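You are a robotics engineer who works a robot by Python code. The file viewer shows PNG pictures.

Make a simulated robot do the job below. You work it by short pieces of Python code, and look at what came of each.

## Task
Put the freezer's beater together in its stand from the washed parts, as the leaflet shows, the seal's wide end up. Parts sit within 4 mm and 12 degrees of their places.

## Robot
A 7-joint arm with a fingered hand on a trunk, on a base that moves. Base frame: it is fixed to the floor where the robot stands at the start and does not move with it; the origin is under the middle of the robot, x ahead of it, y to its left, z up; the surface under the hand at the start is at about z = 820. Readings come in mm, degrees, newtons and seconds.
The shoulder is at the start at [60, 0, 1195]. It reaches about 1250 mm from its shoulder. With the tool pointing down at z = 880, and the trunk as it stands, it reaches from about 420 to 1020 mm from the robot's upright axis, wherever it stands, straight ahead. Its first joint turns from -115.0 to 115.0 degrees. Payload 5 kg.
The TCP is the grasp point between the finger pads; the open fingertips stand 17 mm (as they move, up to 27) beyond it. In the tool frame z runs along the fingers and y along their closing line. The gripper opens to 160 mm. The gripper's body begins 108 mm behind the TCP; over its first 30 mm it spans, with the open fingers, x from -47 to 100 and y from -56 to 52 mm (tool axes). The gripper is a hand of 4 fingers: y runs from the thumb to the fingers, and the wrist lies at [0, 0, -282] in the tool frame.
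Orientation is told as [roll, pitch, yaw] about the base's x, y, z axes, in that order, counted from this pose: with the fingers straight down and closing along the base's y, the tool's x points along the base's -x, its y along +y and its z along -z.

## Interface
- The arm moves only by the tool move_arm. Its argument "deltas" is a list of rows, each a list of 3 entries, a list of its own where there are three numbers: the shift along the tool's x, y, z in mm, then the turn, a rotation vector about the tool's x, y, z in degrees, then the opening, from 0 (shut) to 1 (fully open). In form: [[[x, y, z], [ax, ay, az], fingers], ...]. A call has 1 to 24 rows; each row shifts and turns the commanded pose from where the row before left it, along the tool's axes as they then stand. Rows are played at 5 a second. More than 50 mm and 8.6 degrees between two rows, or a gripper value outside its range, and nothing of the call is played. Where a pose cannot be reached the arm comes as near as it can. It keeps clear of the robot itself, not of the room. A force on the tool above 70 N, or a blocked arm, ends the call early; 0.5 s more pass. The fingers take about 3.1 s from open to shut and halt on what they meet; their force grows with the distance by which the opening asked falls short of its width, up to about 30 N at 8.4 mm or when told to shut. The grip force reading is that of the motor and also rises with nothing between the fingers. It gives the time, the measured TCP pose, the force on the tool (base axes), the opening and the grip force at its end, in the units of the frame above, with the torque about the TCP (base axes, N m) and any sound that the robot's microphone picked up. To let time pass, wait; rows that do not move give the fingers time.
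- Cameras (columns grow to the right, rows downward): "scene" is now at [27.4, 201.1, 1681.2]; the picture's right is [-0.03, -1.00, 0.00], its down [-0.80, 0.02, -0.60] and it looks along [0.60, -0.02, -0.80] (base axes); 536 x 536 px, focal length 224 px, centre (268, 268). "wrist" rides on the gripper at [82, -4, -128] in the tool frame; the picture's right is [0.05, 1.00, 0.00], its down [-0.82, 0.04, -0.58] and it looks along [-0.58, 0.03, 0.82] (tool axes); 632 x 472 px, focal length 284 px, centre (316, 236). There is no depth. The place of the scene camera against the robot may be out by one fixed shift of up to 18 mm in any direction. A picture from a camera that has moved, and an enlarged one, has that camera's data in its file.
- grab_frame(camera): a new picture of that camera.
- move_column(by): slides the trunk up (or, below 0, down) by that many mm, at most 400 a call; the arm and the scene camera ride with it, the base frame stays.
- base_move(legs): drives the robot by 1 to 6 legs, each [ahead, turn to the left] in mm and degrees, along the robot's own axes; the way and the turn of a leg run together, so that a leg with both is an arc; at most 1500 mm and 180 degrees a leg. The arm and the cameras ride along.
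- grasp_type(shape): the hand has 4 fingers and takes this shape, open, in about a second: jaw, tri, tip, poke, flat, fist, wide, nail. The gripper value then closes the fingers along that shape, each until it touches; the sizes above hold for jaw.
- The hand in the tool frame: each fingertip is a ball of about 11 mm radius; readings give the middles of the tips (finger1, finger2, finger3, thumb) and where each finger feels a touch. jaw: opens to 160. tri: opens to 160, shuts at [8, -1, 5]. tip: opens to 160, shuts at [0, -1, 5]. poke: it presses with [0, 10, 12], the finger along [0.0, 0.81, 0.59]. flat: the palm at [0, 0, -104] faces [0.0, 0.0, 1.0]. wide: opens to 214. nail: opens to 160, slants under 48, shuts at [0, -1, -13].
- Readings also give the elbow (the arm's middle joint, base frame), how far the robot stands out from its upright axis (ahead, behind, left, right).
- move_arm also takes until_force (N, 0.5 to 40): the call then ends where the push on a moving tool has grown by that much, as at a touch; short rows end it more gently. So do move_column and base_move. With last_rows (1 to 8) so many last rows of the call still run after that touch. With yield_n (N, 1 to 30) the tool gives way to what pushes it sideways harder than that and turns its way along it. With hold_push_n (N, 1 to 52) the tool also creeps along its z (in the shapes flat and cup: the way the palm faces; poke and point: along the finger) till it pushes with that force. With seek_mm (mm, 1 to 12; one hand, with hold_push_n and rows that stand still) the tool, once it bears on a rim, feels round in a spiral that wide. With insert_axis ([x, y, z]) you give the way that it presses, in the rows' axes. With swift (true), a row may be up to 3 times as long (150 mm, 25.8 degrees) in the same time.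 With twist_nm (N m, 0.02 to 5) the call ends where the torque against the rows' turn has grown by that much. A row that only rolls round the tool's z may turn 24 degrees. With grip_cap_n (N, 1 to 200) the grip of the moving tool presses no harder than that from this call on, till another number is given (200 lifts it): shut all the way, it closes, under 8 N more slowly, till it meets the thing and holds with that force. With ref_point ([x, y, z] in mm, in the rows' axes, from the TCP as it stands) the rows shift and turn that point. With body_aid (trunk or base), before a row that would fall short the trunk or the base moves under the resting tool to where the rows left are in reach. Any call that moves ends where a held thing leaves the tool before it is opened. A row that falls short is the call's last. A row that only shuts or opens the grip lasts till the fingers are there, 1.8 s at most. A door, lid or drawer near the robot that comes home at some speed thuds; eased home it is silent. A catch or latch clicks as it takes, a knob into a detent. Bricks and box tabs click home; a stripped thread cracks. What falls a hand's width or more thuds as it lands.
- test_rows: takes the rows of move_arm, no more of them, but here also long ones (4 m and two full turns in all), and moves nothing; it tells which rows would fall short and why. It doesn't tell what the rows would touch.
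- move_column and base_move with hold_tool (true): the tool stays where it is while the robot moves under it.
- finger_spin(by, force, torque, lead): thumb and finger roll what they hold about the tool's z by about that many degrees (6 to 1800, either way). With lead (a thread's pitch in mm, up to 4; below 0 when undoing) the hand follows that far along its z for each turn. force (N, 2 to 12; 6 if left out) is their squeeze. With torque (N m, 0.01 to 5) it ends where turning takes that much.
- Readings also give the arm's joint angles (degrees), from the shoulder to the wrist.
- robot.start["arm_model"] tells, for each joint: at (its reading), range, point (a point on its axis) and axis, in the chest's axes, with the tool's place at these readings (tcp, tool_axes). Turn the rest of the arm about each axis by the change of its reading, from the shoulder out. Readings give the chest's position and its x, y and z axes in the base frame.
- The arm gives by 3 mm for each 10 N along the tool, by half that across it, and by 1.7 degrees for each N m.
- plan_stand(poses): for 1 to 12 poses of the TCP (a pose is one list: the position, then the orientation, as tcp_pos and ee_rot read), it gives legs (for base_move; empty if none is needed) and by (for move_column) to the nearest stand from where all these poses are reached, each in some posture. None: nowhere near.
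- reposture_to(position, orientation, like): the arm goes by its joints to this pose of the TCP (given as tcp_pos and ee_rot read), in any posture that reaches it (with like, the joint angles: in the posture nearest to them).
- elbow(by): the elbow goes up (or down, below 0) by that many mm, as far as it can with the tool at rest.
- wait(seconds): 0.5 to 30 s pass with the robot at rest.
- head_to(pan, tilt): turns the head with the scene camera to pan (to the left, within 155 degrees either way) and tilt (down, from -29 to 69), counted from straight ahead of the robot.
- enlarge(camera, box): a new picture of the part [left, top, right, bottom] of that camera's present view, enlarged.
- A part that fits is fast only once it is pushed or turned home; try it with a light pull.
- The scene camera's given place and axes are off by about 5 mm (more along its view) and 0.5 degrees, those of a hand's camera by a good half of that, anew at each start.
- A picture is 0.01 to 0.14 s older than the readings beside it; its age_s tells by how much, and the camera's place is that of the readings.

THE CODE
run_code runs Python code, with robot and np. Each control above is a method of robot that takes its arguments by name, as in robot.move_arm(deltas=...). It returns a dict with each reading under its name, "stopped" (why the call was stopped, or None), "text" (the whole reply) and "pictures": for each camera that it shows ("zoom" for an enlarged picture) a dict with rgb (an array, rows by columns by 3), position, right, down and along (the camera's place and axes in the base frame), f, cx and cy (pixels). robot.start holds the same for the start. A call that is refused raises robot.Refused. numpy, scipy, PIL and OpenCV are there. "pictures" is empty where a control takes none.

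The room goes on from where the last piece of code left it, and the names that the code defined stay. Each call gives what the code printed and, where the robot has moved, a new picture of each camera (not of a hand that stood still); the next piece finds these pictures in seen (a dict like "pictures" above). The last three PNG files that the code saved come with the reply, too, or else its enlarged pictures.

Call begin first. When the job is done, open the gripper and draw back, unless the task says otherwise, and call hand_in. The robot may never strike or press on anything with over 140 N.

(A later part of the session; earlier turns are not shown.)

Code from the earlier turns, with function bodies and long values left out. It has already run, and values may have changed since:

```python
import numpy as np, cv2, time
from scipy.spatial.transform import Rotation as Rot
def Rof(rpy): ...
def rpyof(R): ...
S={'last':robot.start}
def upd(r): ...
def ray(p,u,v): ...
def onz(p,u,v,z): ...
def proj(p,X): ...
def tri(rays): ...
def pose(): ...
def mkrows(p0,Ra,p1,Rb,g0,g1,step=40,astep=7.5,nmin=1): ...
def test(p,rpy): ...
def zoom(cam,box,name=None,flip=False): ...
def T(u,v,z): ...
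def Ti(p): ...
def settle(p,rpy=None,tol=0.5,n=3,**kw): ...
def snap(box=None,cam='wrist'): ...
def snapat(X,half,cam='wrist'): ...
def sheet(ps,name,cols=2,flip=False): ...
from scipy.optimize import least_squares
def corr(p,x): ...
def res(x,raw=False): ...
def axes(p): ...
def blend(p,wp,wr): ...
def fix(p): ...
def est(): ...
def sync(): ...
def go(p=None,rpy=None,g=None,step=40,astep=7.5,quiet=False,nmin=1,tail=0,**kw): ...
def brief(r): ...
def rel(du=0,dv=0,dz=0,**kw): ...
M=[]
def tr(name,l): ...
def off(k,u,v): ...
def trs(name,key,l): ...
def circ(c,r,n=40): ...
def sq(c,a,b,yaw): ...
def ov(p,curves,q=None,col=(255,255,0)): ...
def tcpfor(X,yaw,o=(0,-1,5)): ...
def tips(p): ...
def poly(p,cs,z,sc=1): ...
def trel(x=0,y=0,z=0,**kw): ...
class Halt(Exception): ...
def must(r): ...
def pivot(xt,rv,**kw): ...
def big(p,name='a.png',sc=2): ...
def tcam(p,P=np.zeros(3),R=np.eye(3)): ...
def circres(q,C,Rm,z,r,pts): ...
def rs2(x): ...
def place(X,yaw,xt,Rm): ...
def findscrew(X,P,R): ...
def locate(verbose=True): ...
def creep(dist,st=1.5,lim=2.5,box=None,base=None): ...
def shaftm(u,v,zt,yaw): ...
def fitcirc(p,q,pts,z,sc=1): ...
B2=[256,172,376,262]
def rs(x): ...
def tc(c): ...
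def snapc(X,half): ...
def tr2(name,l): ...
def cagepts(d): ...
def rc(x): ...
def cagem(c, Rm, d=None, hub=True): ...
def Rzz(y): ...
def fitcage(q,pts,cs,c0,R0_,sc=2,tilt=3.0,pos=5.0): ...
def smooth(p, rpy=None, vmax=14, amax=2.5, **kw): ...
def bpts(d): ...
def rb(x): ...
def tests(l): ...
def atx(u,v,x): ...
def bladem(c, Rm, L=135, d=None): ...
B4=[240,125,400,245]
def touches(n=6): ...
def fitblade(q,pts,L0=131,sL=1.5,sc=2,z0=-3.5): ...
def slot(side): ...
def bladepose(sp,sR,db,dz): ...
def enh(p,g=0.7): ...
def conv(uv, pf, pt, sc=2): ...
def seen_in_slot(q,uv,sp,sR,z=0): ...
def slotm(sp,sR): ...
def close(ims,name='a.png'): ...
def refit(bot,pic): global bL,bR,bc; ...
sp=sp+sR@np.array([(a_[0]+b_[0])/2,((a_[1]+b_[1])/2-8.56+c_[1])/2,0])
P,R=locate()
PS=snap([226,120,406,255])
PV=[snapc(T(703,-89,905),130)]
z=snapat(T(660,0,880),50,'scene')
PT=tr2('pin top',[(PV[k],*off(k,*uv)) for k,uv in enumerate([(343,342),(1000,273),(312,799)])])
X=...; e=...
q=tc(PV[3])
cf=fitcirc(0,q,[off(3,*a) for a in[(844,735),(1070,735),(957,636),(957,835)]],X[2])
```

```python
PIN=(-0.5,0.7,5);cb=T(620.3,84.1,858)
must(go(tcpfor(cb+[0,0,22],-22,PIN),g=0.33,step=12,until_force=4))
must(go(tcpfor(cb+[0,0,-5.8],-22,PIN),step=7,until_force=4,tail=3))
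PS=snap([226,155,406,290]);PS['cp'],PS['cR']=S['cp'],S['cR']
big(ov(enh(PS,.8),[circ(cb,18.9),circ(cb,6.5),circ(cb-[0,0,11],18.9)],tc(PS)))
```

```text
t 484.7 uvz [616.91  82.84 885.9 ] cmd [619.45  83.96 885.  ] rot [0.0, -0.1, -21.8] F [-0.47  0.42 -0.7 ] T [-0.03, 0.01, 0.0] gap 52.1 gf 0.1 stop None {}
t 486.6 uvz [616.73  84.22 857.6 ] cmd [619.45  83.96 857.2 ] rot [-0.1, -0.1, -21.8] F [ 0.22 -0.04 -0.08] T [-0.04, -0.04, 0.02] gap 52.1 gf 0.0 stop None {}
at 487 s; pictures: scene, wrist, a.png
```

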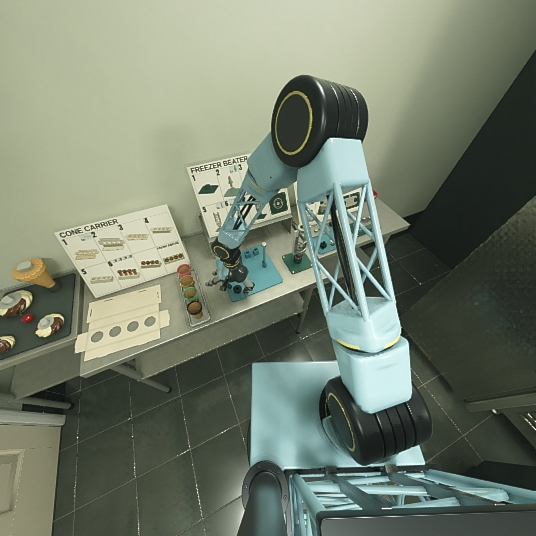

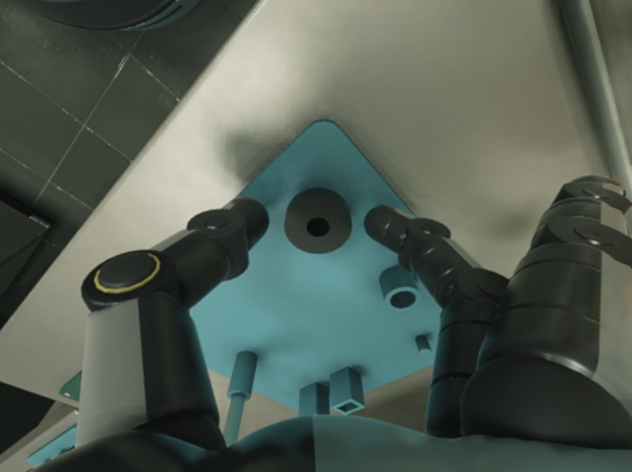

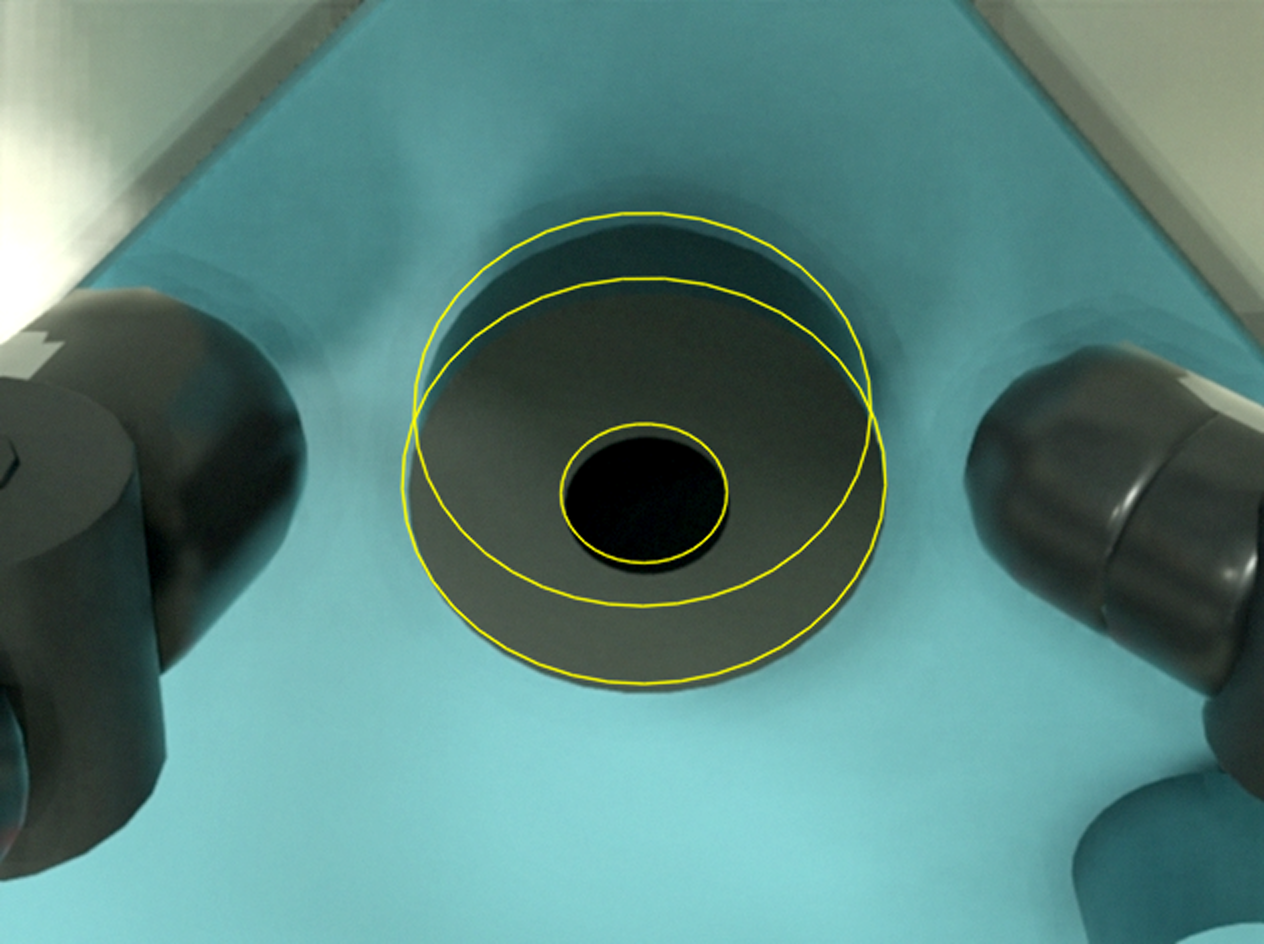

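```python
must(trel(-0.8,0.2,0,tail=1))
go(g=0.26,tail=2)
r=go(g=0,tail=4,grip_cap_n=14)
ims=[snap(B2)]
for i in range(4):
    r=must(rel(dz=4,step=2,tail=3,quiet=True));print(Ti(r['mean force']),r['finger_gap'],r.get('touch'))
    if r['mean force'][2]<-2.5: raise Halt('drag')
must(rel(dz=35,step=6,tail=3))
PS=snap([256,165,376,255]);big(enh(PS,.7))
z=snapat(S['cp'],30,'scene');big(z,'b.png',1.5)
```

```text
t 487.1 uvz [617.86  82.76 858.5 ] cmd [620.16  83.53 857.2 ] rot [-0.1, 0.0, -21.8] F [0.22 0.78 0.1 ] T [-0.04, 0.02, 0.03] gap 52.1 gf 0.1 stop None {}
t 488.5 uvz [617.8  82.9 858.5] cmd [620.16  83.53 857.2 ] rot [0.0, -0.1, -21.8] F [0.12 0.18 0.08] T [0.04, 0.01, 0.01] gap 42.2 gf 0.0 stop None {}
t 490.7 uvz [617.89  82.86 858.5 ] cmd [620.16  83.53 857.2 ] rot [-0.1, -0.1, -21.8] F [-0.01 -0.06 -0.09] T [-0.03, -0.01, -0.01] gap 34.2 gf 14.3 stop None {'touch': [None, [-1.6, 17.9, 5.9], None, [1.6, -19.4, 3.6]]}
[-0.11 -0.05 -0.18] 34.2 [None, [-1.4, 18.2, 5.7], None, [0.7, -18.9, 4.7]]
[-0.13 -0.3  -0.49] 34.2 [None, [-0.3, 17.6, 5.4], None, [1.9, -19.3, 3.8]]
[ 0.12 -0.01 -0.34] 34.2 [None, [-1.4, 18.3, 5.3], None, [1.8, -19.1, 4.5]]
[-0.41 -0.05  0.27] 34.2 [None, [-1.4, 18.0, 5.9], None, [1.5, -19.0, 3.5]]
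t 497.1 uvz [618.35  82.66 908.2 ] cmd [620.16  83.53 908.2 ] rot [0.0, -0.1, -21.8] F [ 0.22  0.19 -0.38] T [0.01, 0.02, 0.01] gap 31.9 gf 13.9 stop None {'touch': [None, [-2.0, 19.0, 6.5], None, [1.5, -18.0, 3.7]]}
at 497 s; pictures: scene, wrist, a.png, b.png
```

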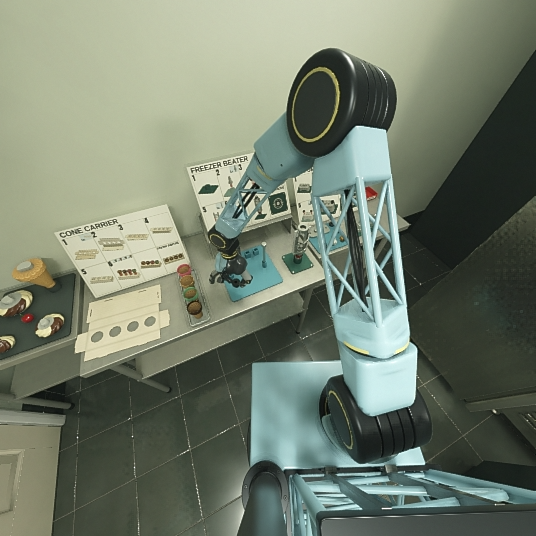

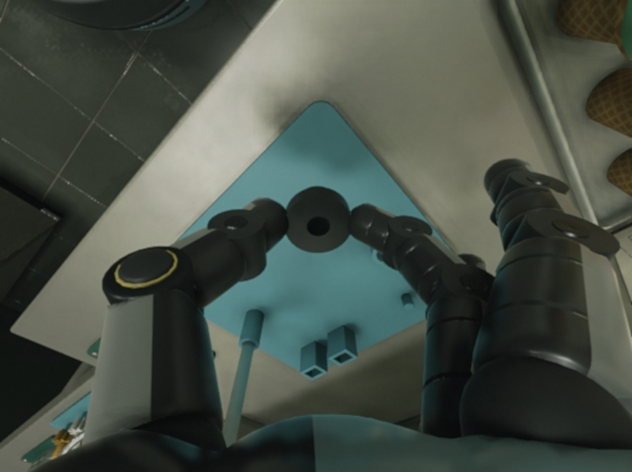

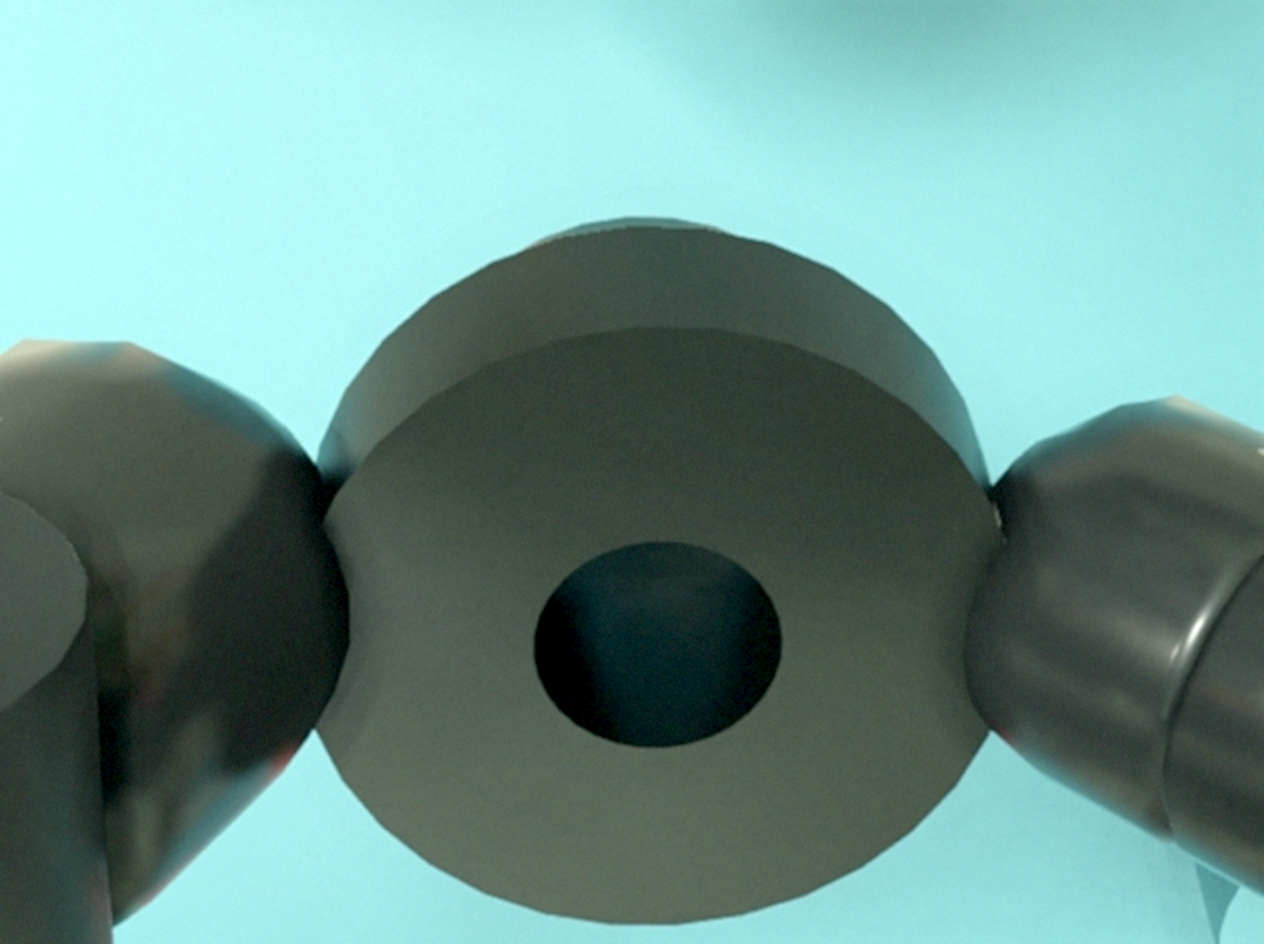

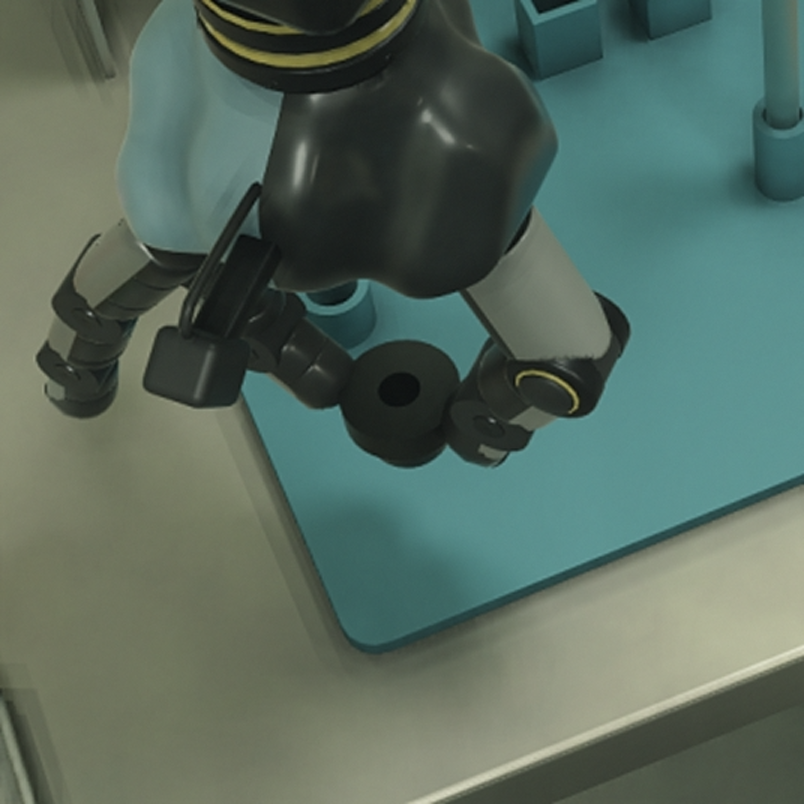

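```python
q=tcam(PS)
def rs(x):
    C=x[:3];Rm=Rot.from_rotvec([x[3],x[4],0],degrees=True).as_matrix();ri,H,Ro,Ls=x[5:9]
    return np.r_[circres(q,C,Rm,0,Ro,np.array([(662,326),(648,925),(385,828),(915,830),(478,372),(873,372)])/2),
      circres(q,C,Rm,0,ri,np.array([(534,648),(782,640),(660,541),(657,747)])/2),
      circres(q,C,Rm,H,Ro,np.array([(645,226),(432,297),(890,305),(347,390),(945,372)])/2),
      circres(q,C,Rm,Ls,13,np.array([(645,217),(560,235),(715,229)])/2),(Ro-18.9)/.15,(C[2]-0.5)/1,x[4]/1.]
s=least_squares(rs,[0,0,0,0,0,6.5,11,19,28]);print(s.x,s.fun)
C=s.x[:3];Rm=Rot.from_rotvec([s.x[3],s.x[4],0],degrees=True).as_matrix();LS=s.x[8];SB=C+Rm[:,2]*LS;BUSH=(C,Rm,s.x[6],LS);print(SB)
smooth(T(610,70,1120),vmax=22)
RING=T(664.2,-243.0,1048.4)
p,R=place(RING+[0,0,25],-22,SB,Rm)
smooth(p+[0,0,20],R,vmax=25);smooth(p,R,vmax=6);upd(robot.wait(seconds=1))
P,R=locate();print('bottom',Ti(P+R@SB))
PS=snap([246,135,386,240]);big(enh(PS,.9))
z=snapat(RING,25,'scene');big(z,'b.png',1.5)
```

```text
[-1.63  1.32  0.18  2.48  0.16  6.53 11.04 18.95 24.35] [-0.9  -0.61 -0.27  0.96 -0.54  2.24  1.19 -0.89 -0.36  0.06 -0.11  0.38  0.37 -0.14 -1.21  0.87 -1.16  0.28  0.34 -0.32  0.16]
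[-1.56  0.27 24.51]
t 500.4 uvz [ 608.6    70.18 1119.9 ] cmd [ 610.   70. 1120.] rot [0.0, -0.1, -21.8] F [ 0.3  -0.56 -0.8 ] T [-0.01, -0.02, 0.0] gap 31.9 gf 14.3 stop None {'touch': [None, [-0.8, 19.3, 6.6], None, [0.8, -18.1, 3.8]]}
t 504.9 uvz [ 660.55 -245.08 1116.4 ] cmd [ 662.11 -242.79 1117.87] rot [2.2, -0.4, -22.1] F [-0.4  0.6  0.3] T [-0.06, -0.02, -0.02] gap 31.9 gf 14.1 stop None {'touch': [None, [-1.5, 18.4, 7.0], None, [1.3, -17.2, 3.9]]}
t 506.3 uvz [ 661.04 -243.66 1098.3 ] cmd [ 662.11 -242.79 1097.87] rot [2.2, -0.4, -22.1] F [ 0.08 -0.58 -0.7 ] T [-0.03, 0.01, 0.02] gap 31.9 gf 13.9 stop None {'touch': [None, [-0.5, 18.8, 5.5], None, [0.9, -18.4, 4.6]]}
locate n 3 d uvz [-1.12 -1.14  0.07] rot [-0.1   0.1   0.01] res [-0.33  0.14  0.19  0.06 -0.14 -0.21]
bottom [ 663.04 -244.18 1073.47]
at 507 s; pictures: scene, wrist, a.png, b.png
```

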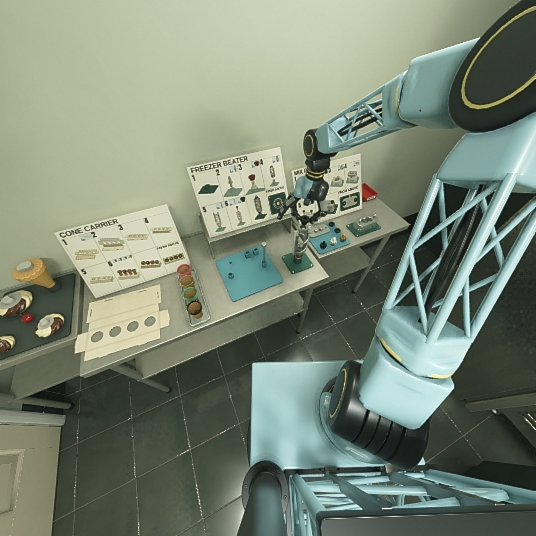

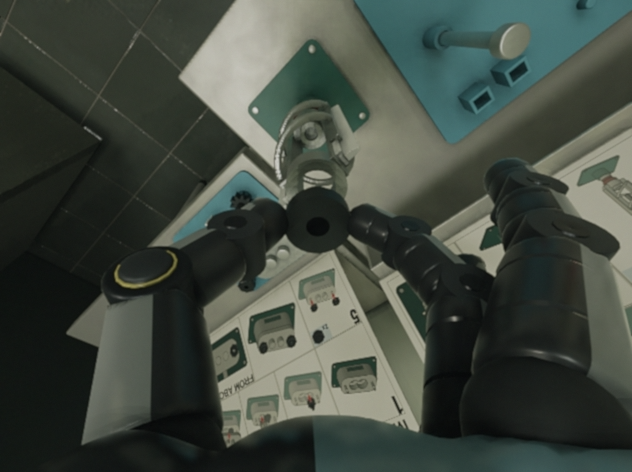

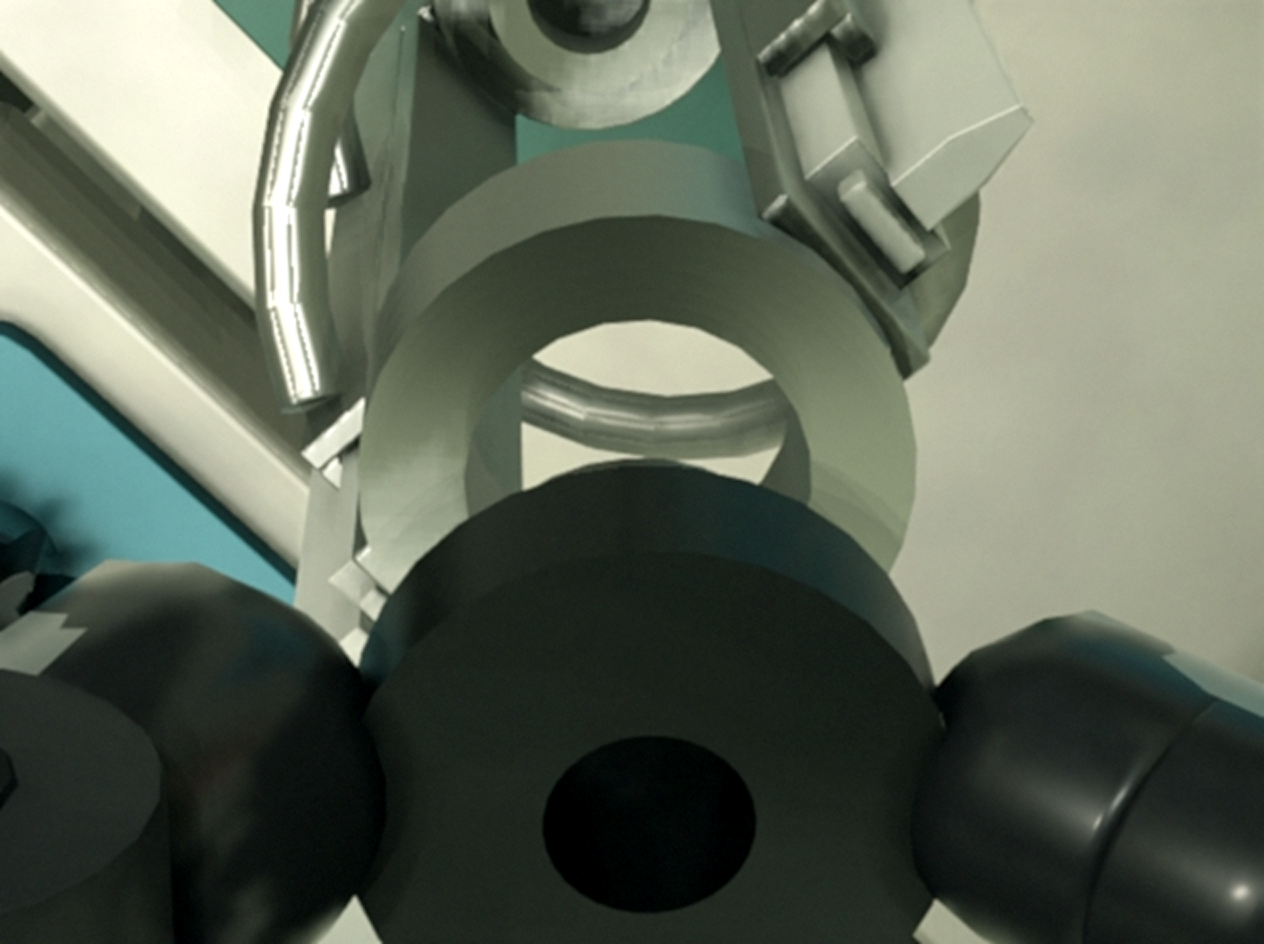

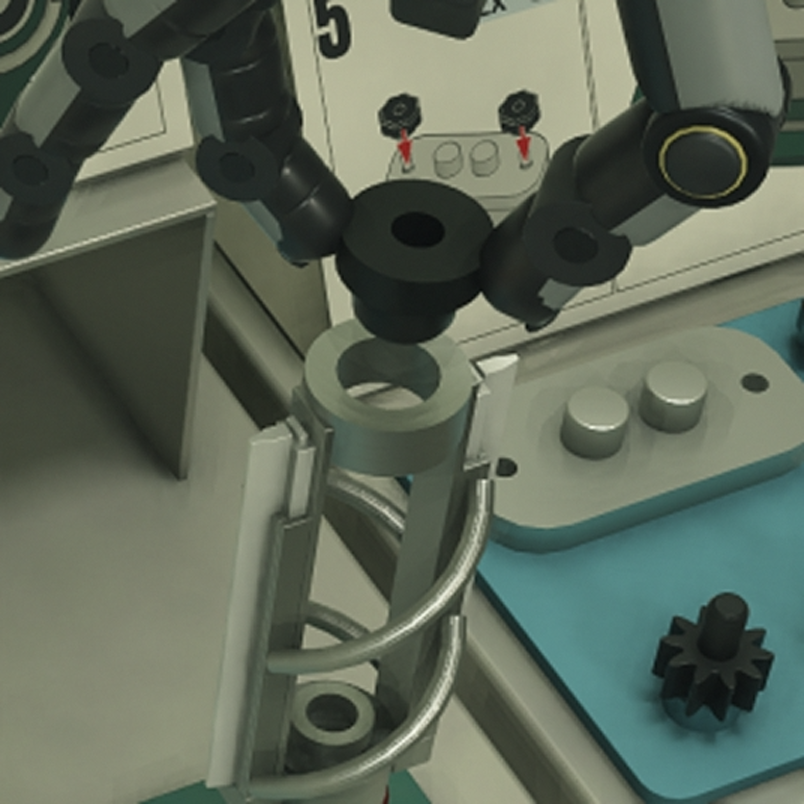

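```python
q=tcam(PS,P,R)
o=fitcirc(0,q,[(359,480),(916,470),(645,214),(430,310),(850,300)],1048.4,2);i_=fitcirc(0,q,[(466,480),(810,485),(648,320),(533,358),(774,378)],1048.4,2);print(o,i_)
RING=T(*((o[:2]+i_[:2])/2),1048.4)
SB=C+Rm[:,2]*25.5
d=RING+[0,0,4]-(P+R@SB);print(Ti(d))
smooth(S['cp']+d,vmax=4);upd(robot.wait(seconds=.5))
B7=[266,165,366,240]
PS=snap(B7);big(enh(PS,.8))
z=snapat(RING,20,'scene');big(z,'b.png',1.5)
```

```text
[ 665.06 -244.03   21.57] [ 664.93 -243.97   13.35]
[  1.96   0.19 -19.91]
t 509.2 uvz [ 662.9 -243.9 1077.1] cmd [ 664.07 -242.6  1077.95] rot [2.1, -0.3, -22.0] F [ 0.   0.  -0.2] T [-0.01, 0.02, 0.03] gap 32.2 gf 13.2 stop None {'touch': [None, [-1.4, 18.9, 6.5], None, [0.9, -17.3, 3.7]]}
at 510 s; pictures: scene, wrist, a.png, b.png
```

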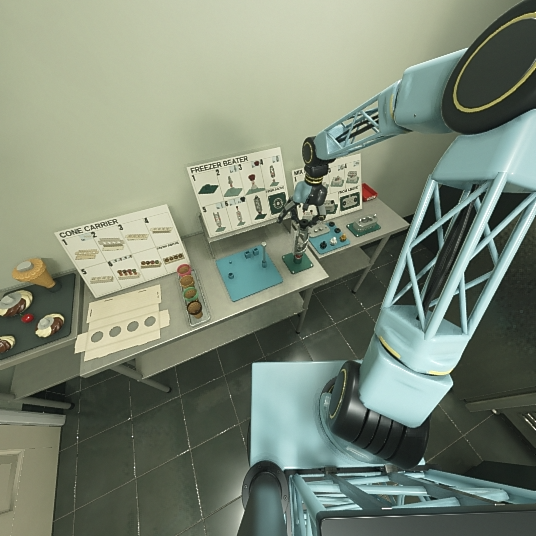

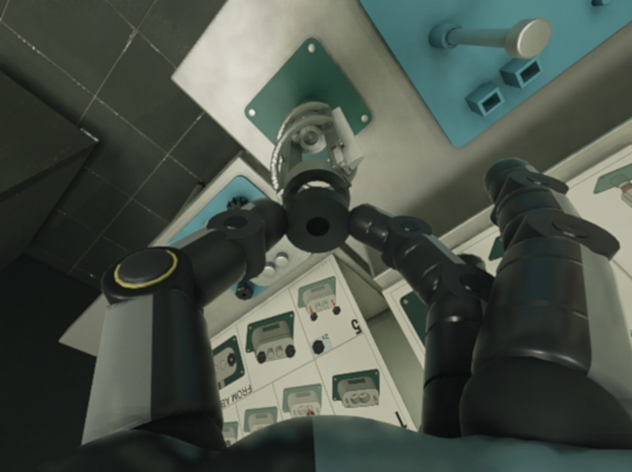

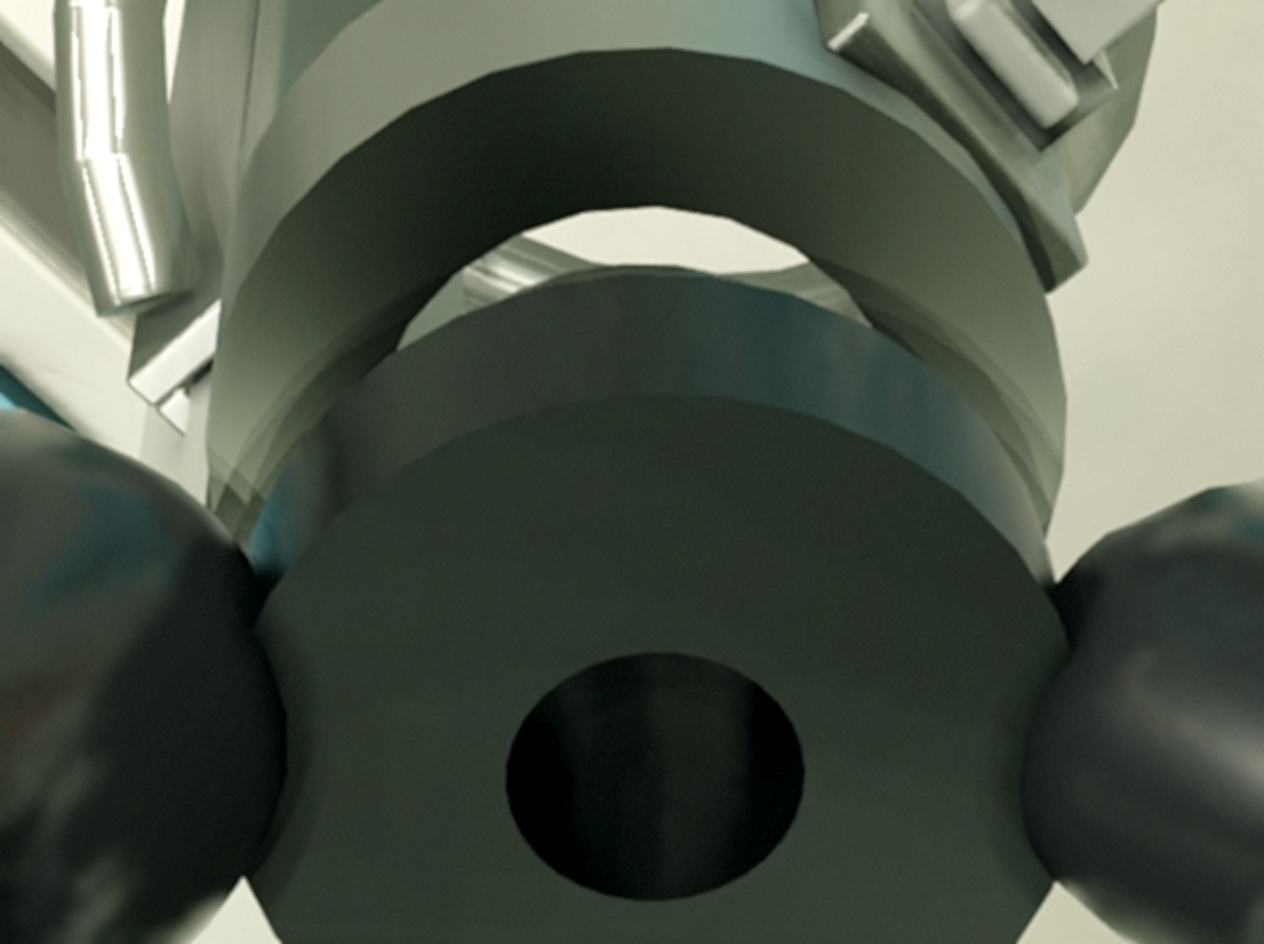

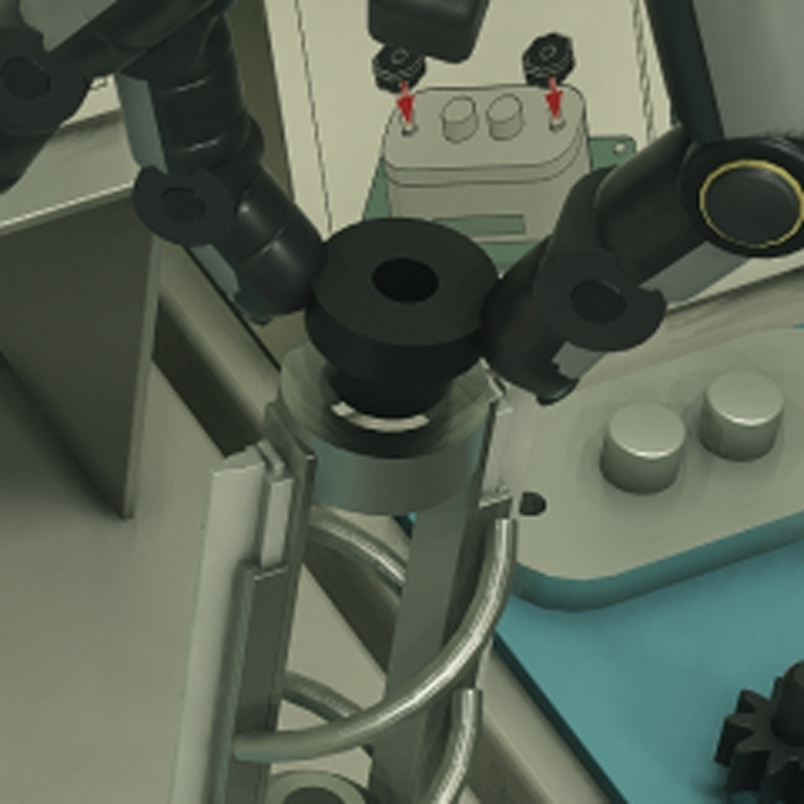

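```python
ims=creep(22,1,lim=2.5,box=B7)
sheet([enh(i,.8) for i in [ims[min(3,len(ims)-1)],ims[-1]]],'a.png',2)
z=snapat(RING,20,'scene');big(z,'b.png',1.5)
```

```text
z 1077.0 F [ 0.11 -0.18  0.05] T [0.05 0.04 0.01] gap 32.2 []
z 1076.0 F [ 0.18  0.32 -0.06] T [0.   0.01 0.01] gap 32.2 []
z 1075.0 F [-0.1  -0.05 -0.07] T [ 0.    0.   -0.02] gap 32.2 []
z 1074.0 F [ 0.05  0.01 -0.18] T [-0.04  0.02 -0.01] gap 32.2 []
z 1073.0 F [-0.16 -0.07 -0.17] T [ 0.04 -0.02 -0.01] gap 32.2 []
z 1072.0 F [-0.4   0.11 -0.31] T [ 0.    0.   -0.02] gap 32.2 []
z 1071.0 F [-0.1  -0.    0.06] T [-0.02  0.01  0.  ] gap 32.2 []
z 1070.0 F [-0.16  0.01 -0.05] T [-0.01  0.01 -0.01] gap 32.2 []
z 1069.0 F [-0.46  0.09 -0.24] T [ 0.01 -0.04  0.02] gap 32.2 []
z 1068.0 F [-0.12  0.06 -0.49] T [-0.01 -0.02  0.01] gap 32.2 []
z 1067.0 F [ 0.06 -0.25 -0.32] T [0.05 0.03 0.02] gap 32.2 []
z 1066.0 F [-0.07 -0.01 -0.47] T [-0.02 -0.   -0.01] gap 32.2 []
z 1065.0 F [ 0.02 -0.05 -0.37] T [-0.03 -0.01 -0.02] gap 32.1 []
z 1064.0 F [-0.06 -0.22 -0.22] T [0.04 0.01 0.  ] gap 32.1 []
z 1063.0 F [ 0.17 -0.01 -0.21] T [ 0.02  0.01 -0.02] gap 32.1 []
z 1062.0 F [ 0.14  0.32 -0.23] T [0.02 0.04 0.  ] gap 32.1 []
z 1061.0 F [-0.04 -0.08  2.33] T [-0.02  0.02  0.  ] gap 32.1 []
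touch
at 525 s; pictures: scene, wrist, a.png, b.png
```

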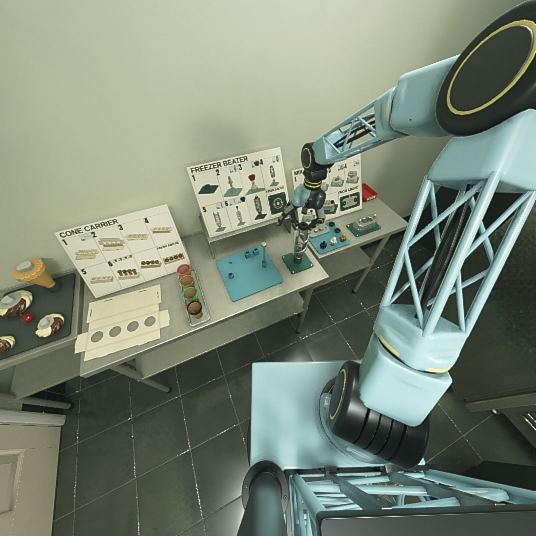

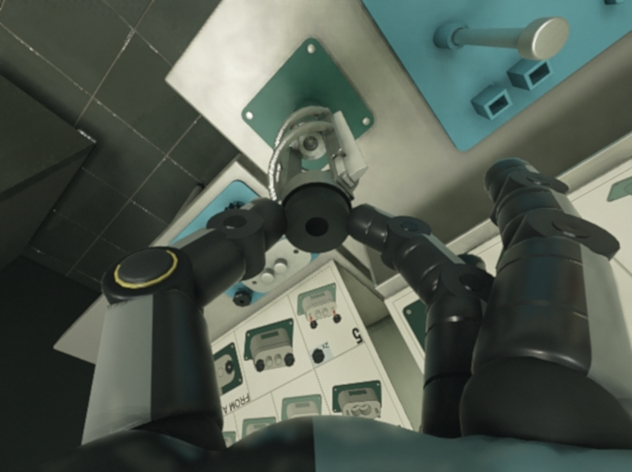

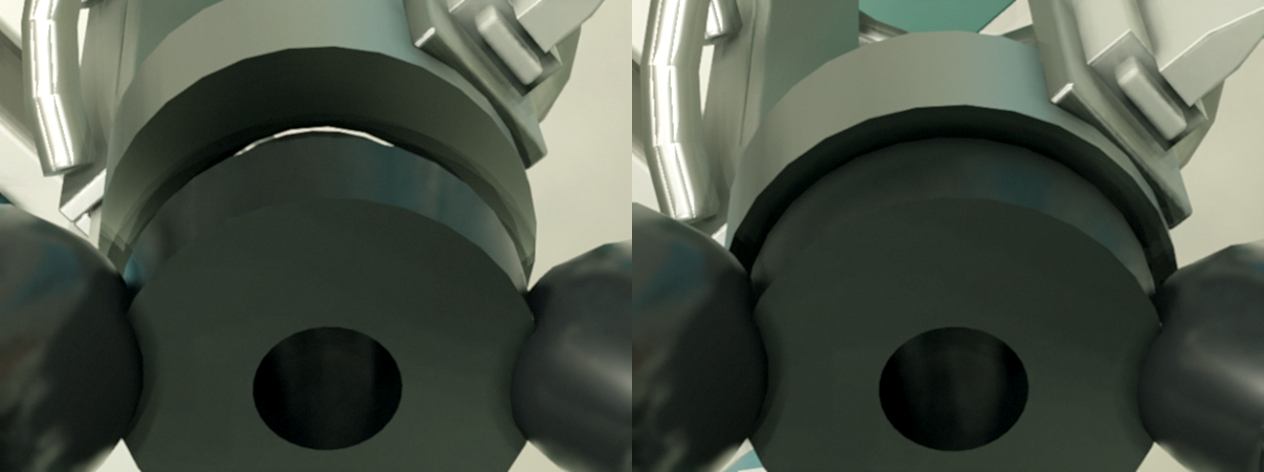

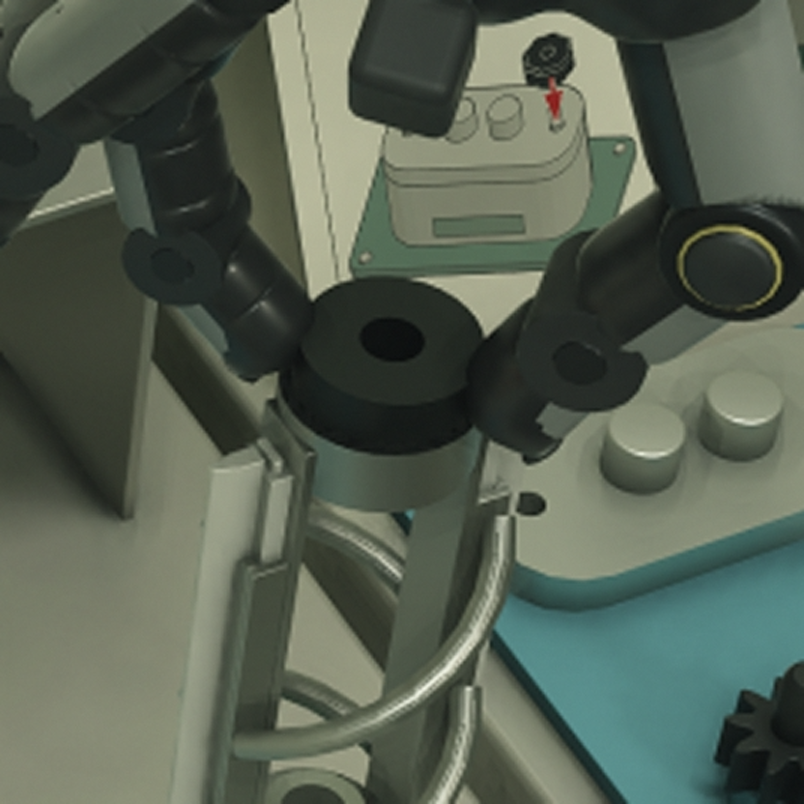

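```python
must(rel(dz=0.8,tail=1))
go(g=0.31,tail=4)
must(rel(dz=25,step=6))
must(go(T(655,-243,1110),[0,0,23],step=10,astep=5,tail=4))
P,R=locate()
PS=snap([246,120,386,225]);PS['cp'],PS['cR']=P,R;big(enh(PS,.8))
z=snapat(RING-[0,0,60],35,'scene');big(z,'b.png',1.5)
```

```text
t 525.9 uvz [ 663.32 -242.13 1062.6 ] cmd [ 664.07 -242.6  1061.75] rot [2.1, -0.5, -22.1] F [-0.64  0.27  0.8 ] T [0.0, 0.0, -0.02] gap 32.1 gf 14.2 stop None {'touch': [None, [-0.7, 17.6, 6.3], None, [1.1, -19.1, 3.4]]}
t 528.1 uvz [ 663.8  -243.31 1061.5 ] cmd [ 664.07 -242.6  1061.75] rot [2.2, -0.5, -22.2] F [-0.06 -0.06  0.3 ] T [-0.02, 0.03, 0.02] gap 50.3 gf 0.0 stop None {}
t 529.6 uvz [ 663.81 -241.25 1085.8 ] cmd [ 664.07 -242.6  1086.75] rot [2.2, -0.4, -22.0] F [ 0.21 -0.52 -0.5 ] T [0.03, 0.01, 0.0] gap 50.3 gf 0.1 stop None {}
t 532.5 uvz [ 655.16 -243.44 1111.  ] cmd [ 655. -243. 1110.] rot [-0.1, -0.2, 23.3] F [-0.14  0.    0.09] T [-0.03, -0.02, 0.0] gap 50.3 gf 0.1 stop None {}
locate n 2 d uvz [ 0.64 -0.44  0.07] rot [-0.05 -0.05  0.17] res [-0.1   0.9   0.03 -0.82]
at 533 s; pictures: scene, wrist, a.png, b.png
```

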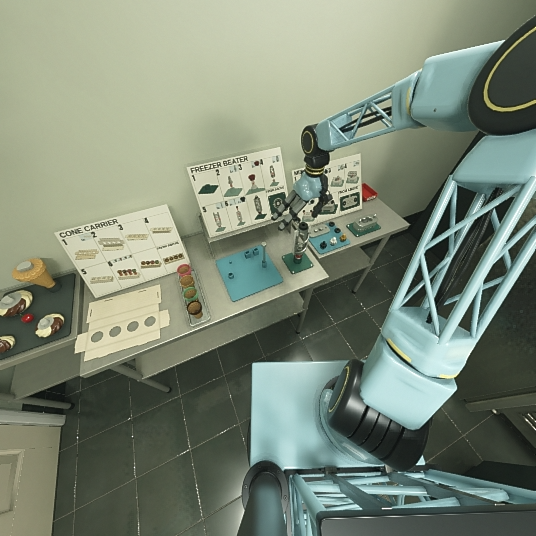

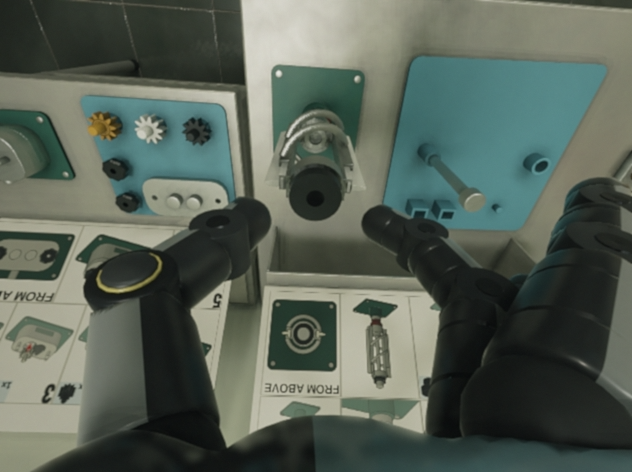

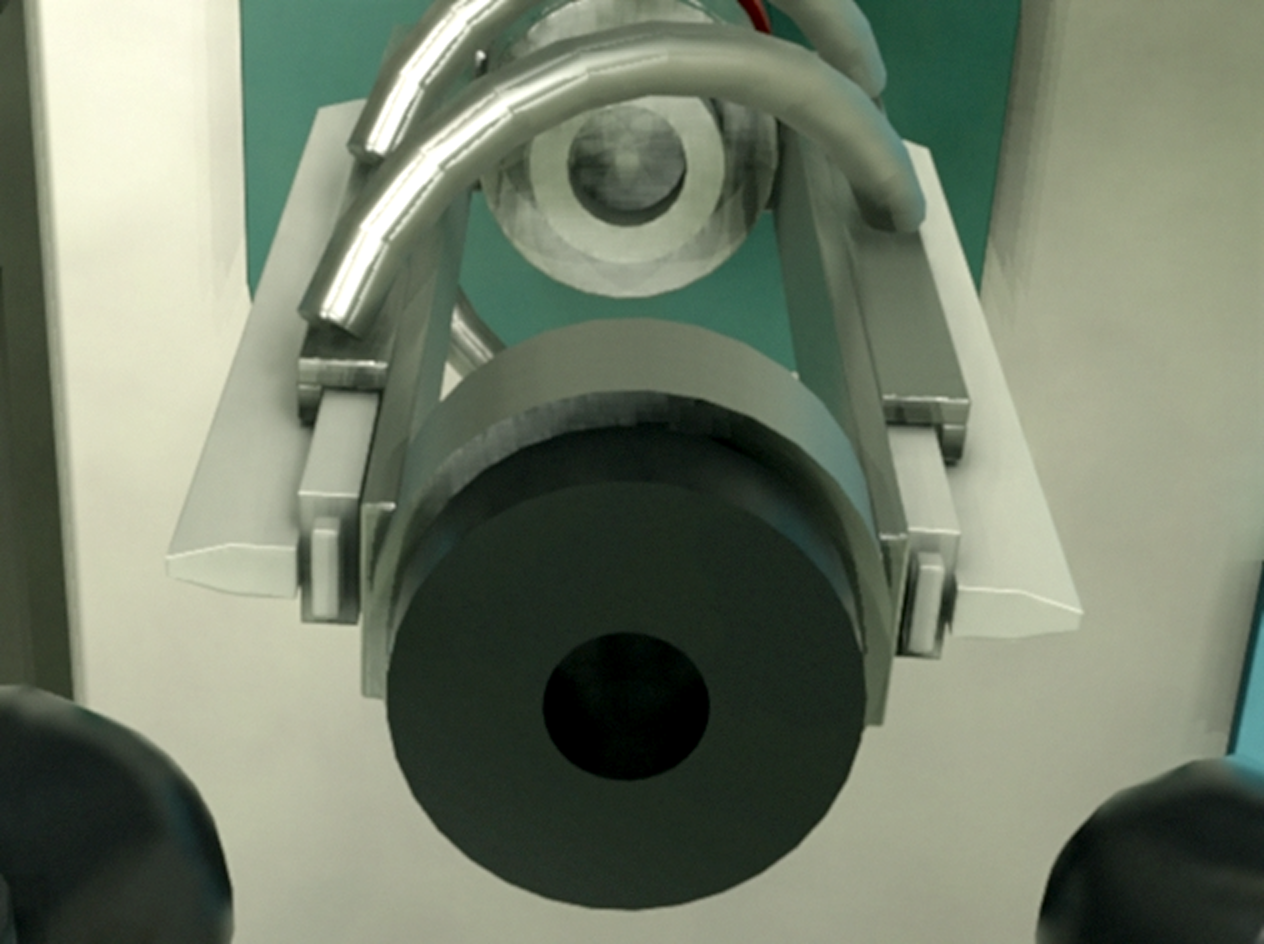

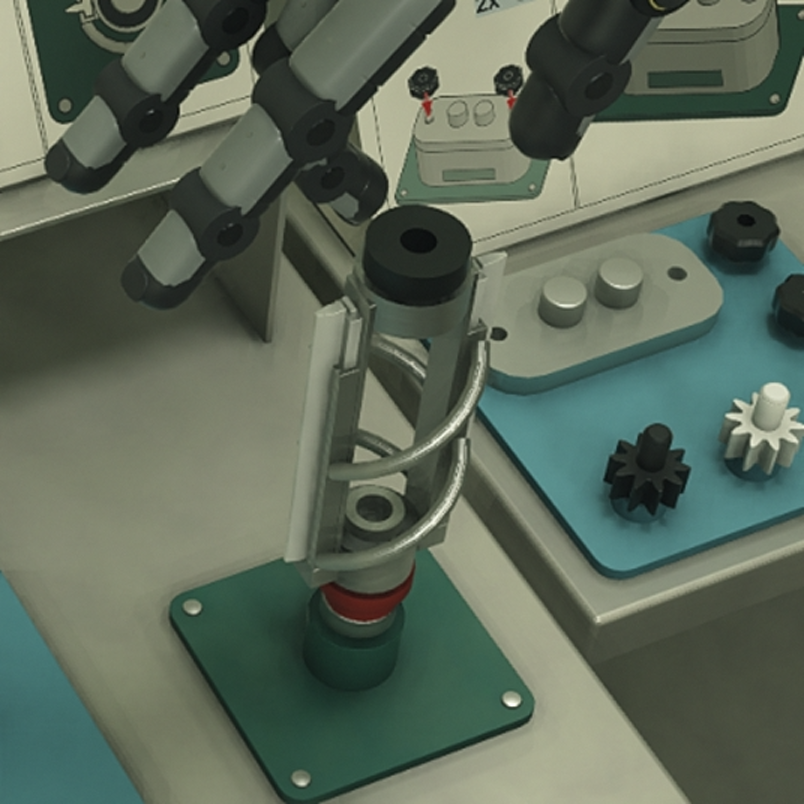

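```python
for z_ in(1058.5,1059.5,1061):
    print(z_,fitcirc(0,tc(PS),[(387,695),(866,700),(628,481),(628,910)],z_,2),fitcirc(0,tc(PS),[(542,706),(710,706),(627,632),(626,780)],z_,2))
print('boss',fitcirc(0,tc(PS),[(568,166),(687,166),(628,226),(628,106)],918.2,2))
must(go(T(655,-243,1125)));must(go(T(690,-85,1110),g=0.24,step=25))
ph=T(702.3,-81.2,987.2)
Rp=Rof([0,0,23])@Rot.from_rotvec([-2.5,0,0],degrees=True).as_matrix()
must(go(ph+[0,0,25]-Rp@np.array(PIN),Rp,step=15,until_force=4))
must(go(ph+[0,0,-6.5]-Rp@np.array(PIN),Rp,step=7,until_force=4,tail=3))
PS=snap([246,135,386,240]);PS['cp'],PS['cR']=S['cp'],S['cR']
PS=snap(B4);PS['cp'],PS['cR']=S['cp'],S['cR']
big(ov(enh(PS,.9),[circ(ph-[0,0,1],11.1),circ(ph-[0,0,13],11.1),circ(T(702.3,-80.6,858.6),10.5)],tc(PS)))
```

```text
1058.5 [ 667.1 -243.2   19.2] [ 667.12 -243.25    6.69]
1059.5 [ 666.57 -243.23   19.09] [ 666.6  -243.28    6.65]
1061 [ 665.78 -243.28   18.93] [ 665.81 -243.33    6.6 ]
boss [ 665.53 -242.73    7.39]
t 533.4 uvz [ 654.23 -243.59 1126.  ] cmd [ 655. -243. 1125.] rot [-0.1, -0.2, 23.3] F [-0.73  0.85  0.7 ] T [0.02, -0.02, -0.01] gap 50.3 gf 0.0 stop None {}
t 535.4 uvz [ 690.24  -85.06 1110.  ] cmd [ 690.  -85. 1110.] rot [-0.2, -0.1, 23.1] F [-0.09  0.8  -0.1 ] T [0.04, -0.01, 0.0] gap 37.6 gf 0.1 stop None {}
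t 539.6 uvz [ 700.61  -81.1  1015.5 ] cmd [ 701.8   -82.12 1017.16] rot [2.5, -0.1, 23.1] F [0.39 0.16 1.1 ] T [-0.01, 0.0, 0.04] gap 37.6 gf 0.0 stop None {}
t 541.6 uvz [701.54 -81.71 986.1 ] cmd [701.8  -82.12 985.66] rot [2.5, -0.1, 23.1] F [-0.3   0.28  0.14] T [0.02, 0.02, 0.0] gap 37.6 gf 0.1 stop None {}
at 542 s; pictures: scene, wrist, a.png
```

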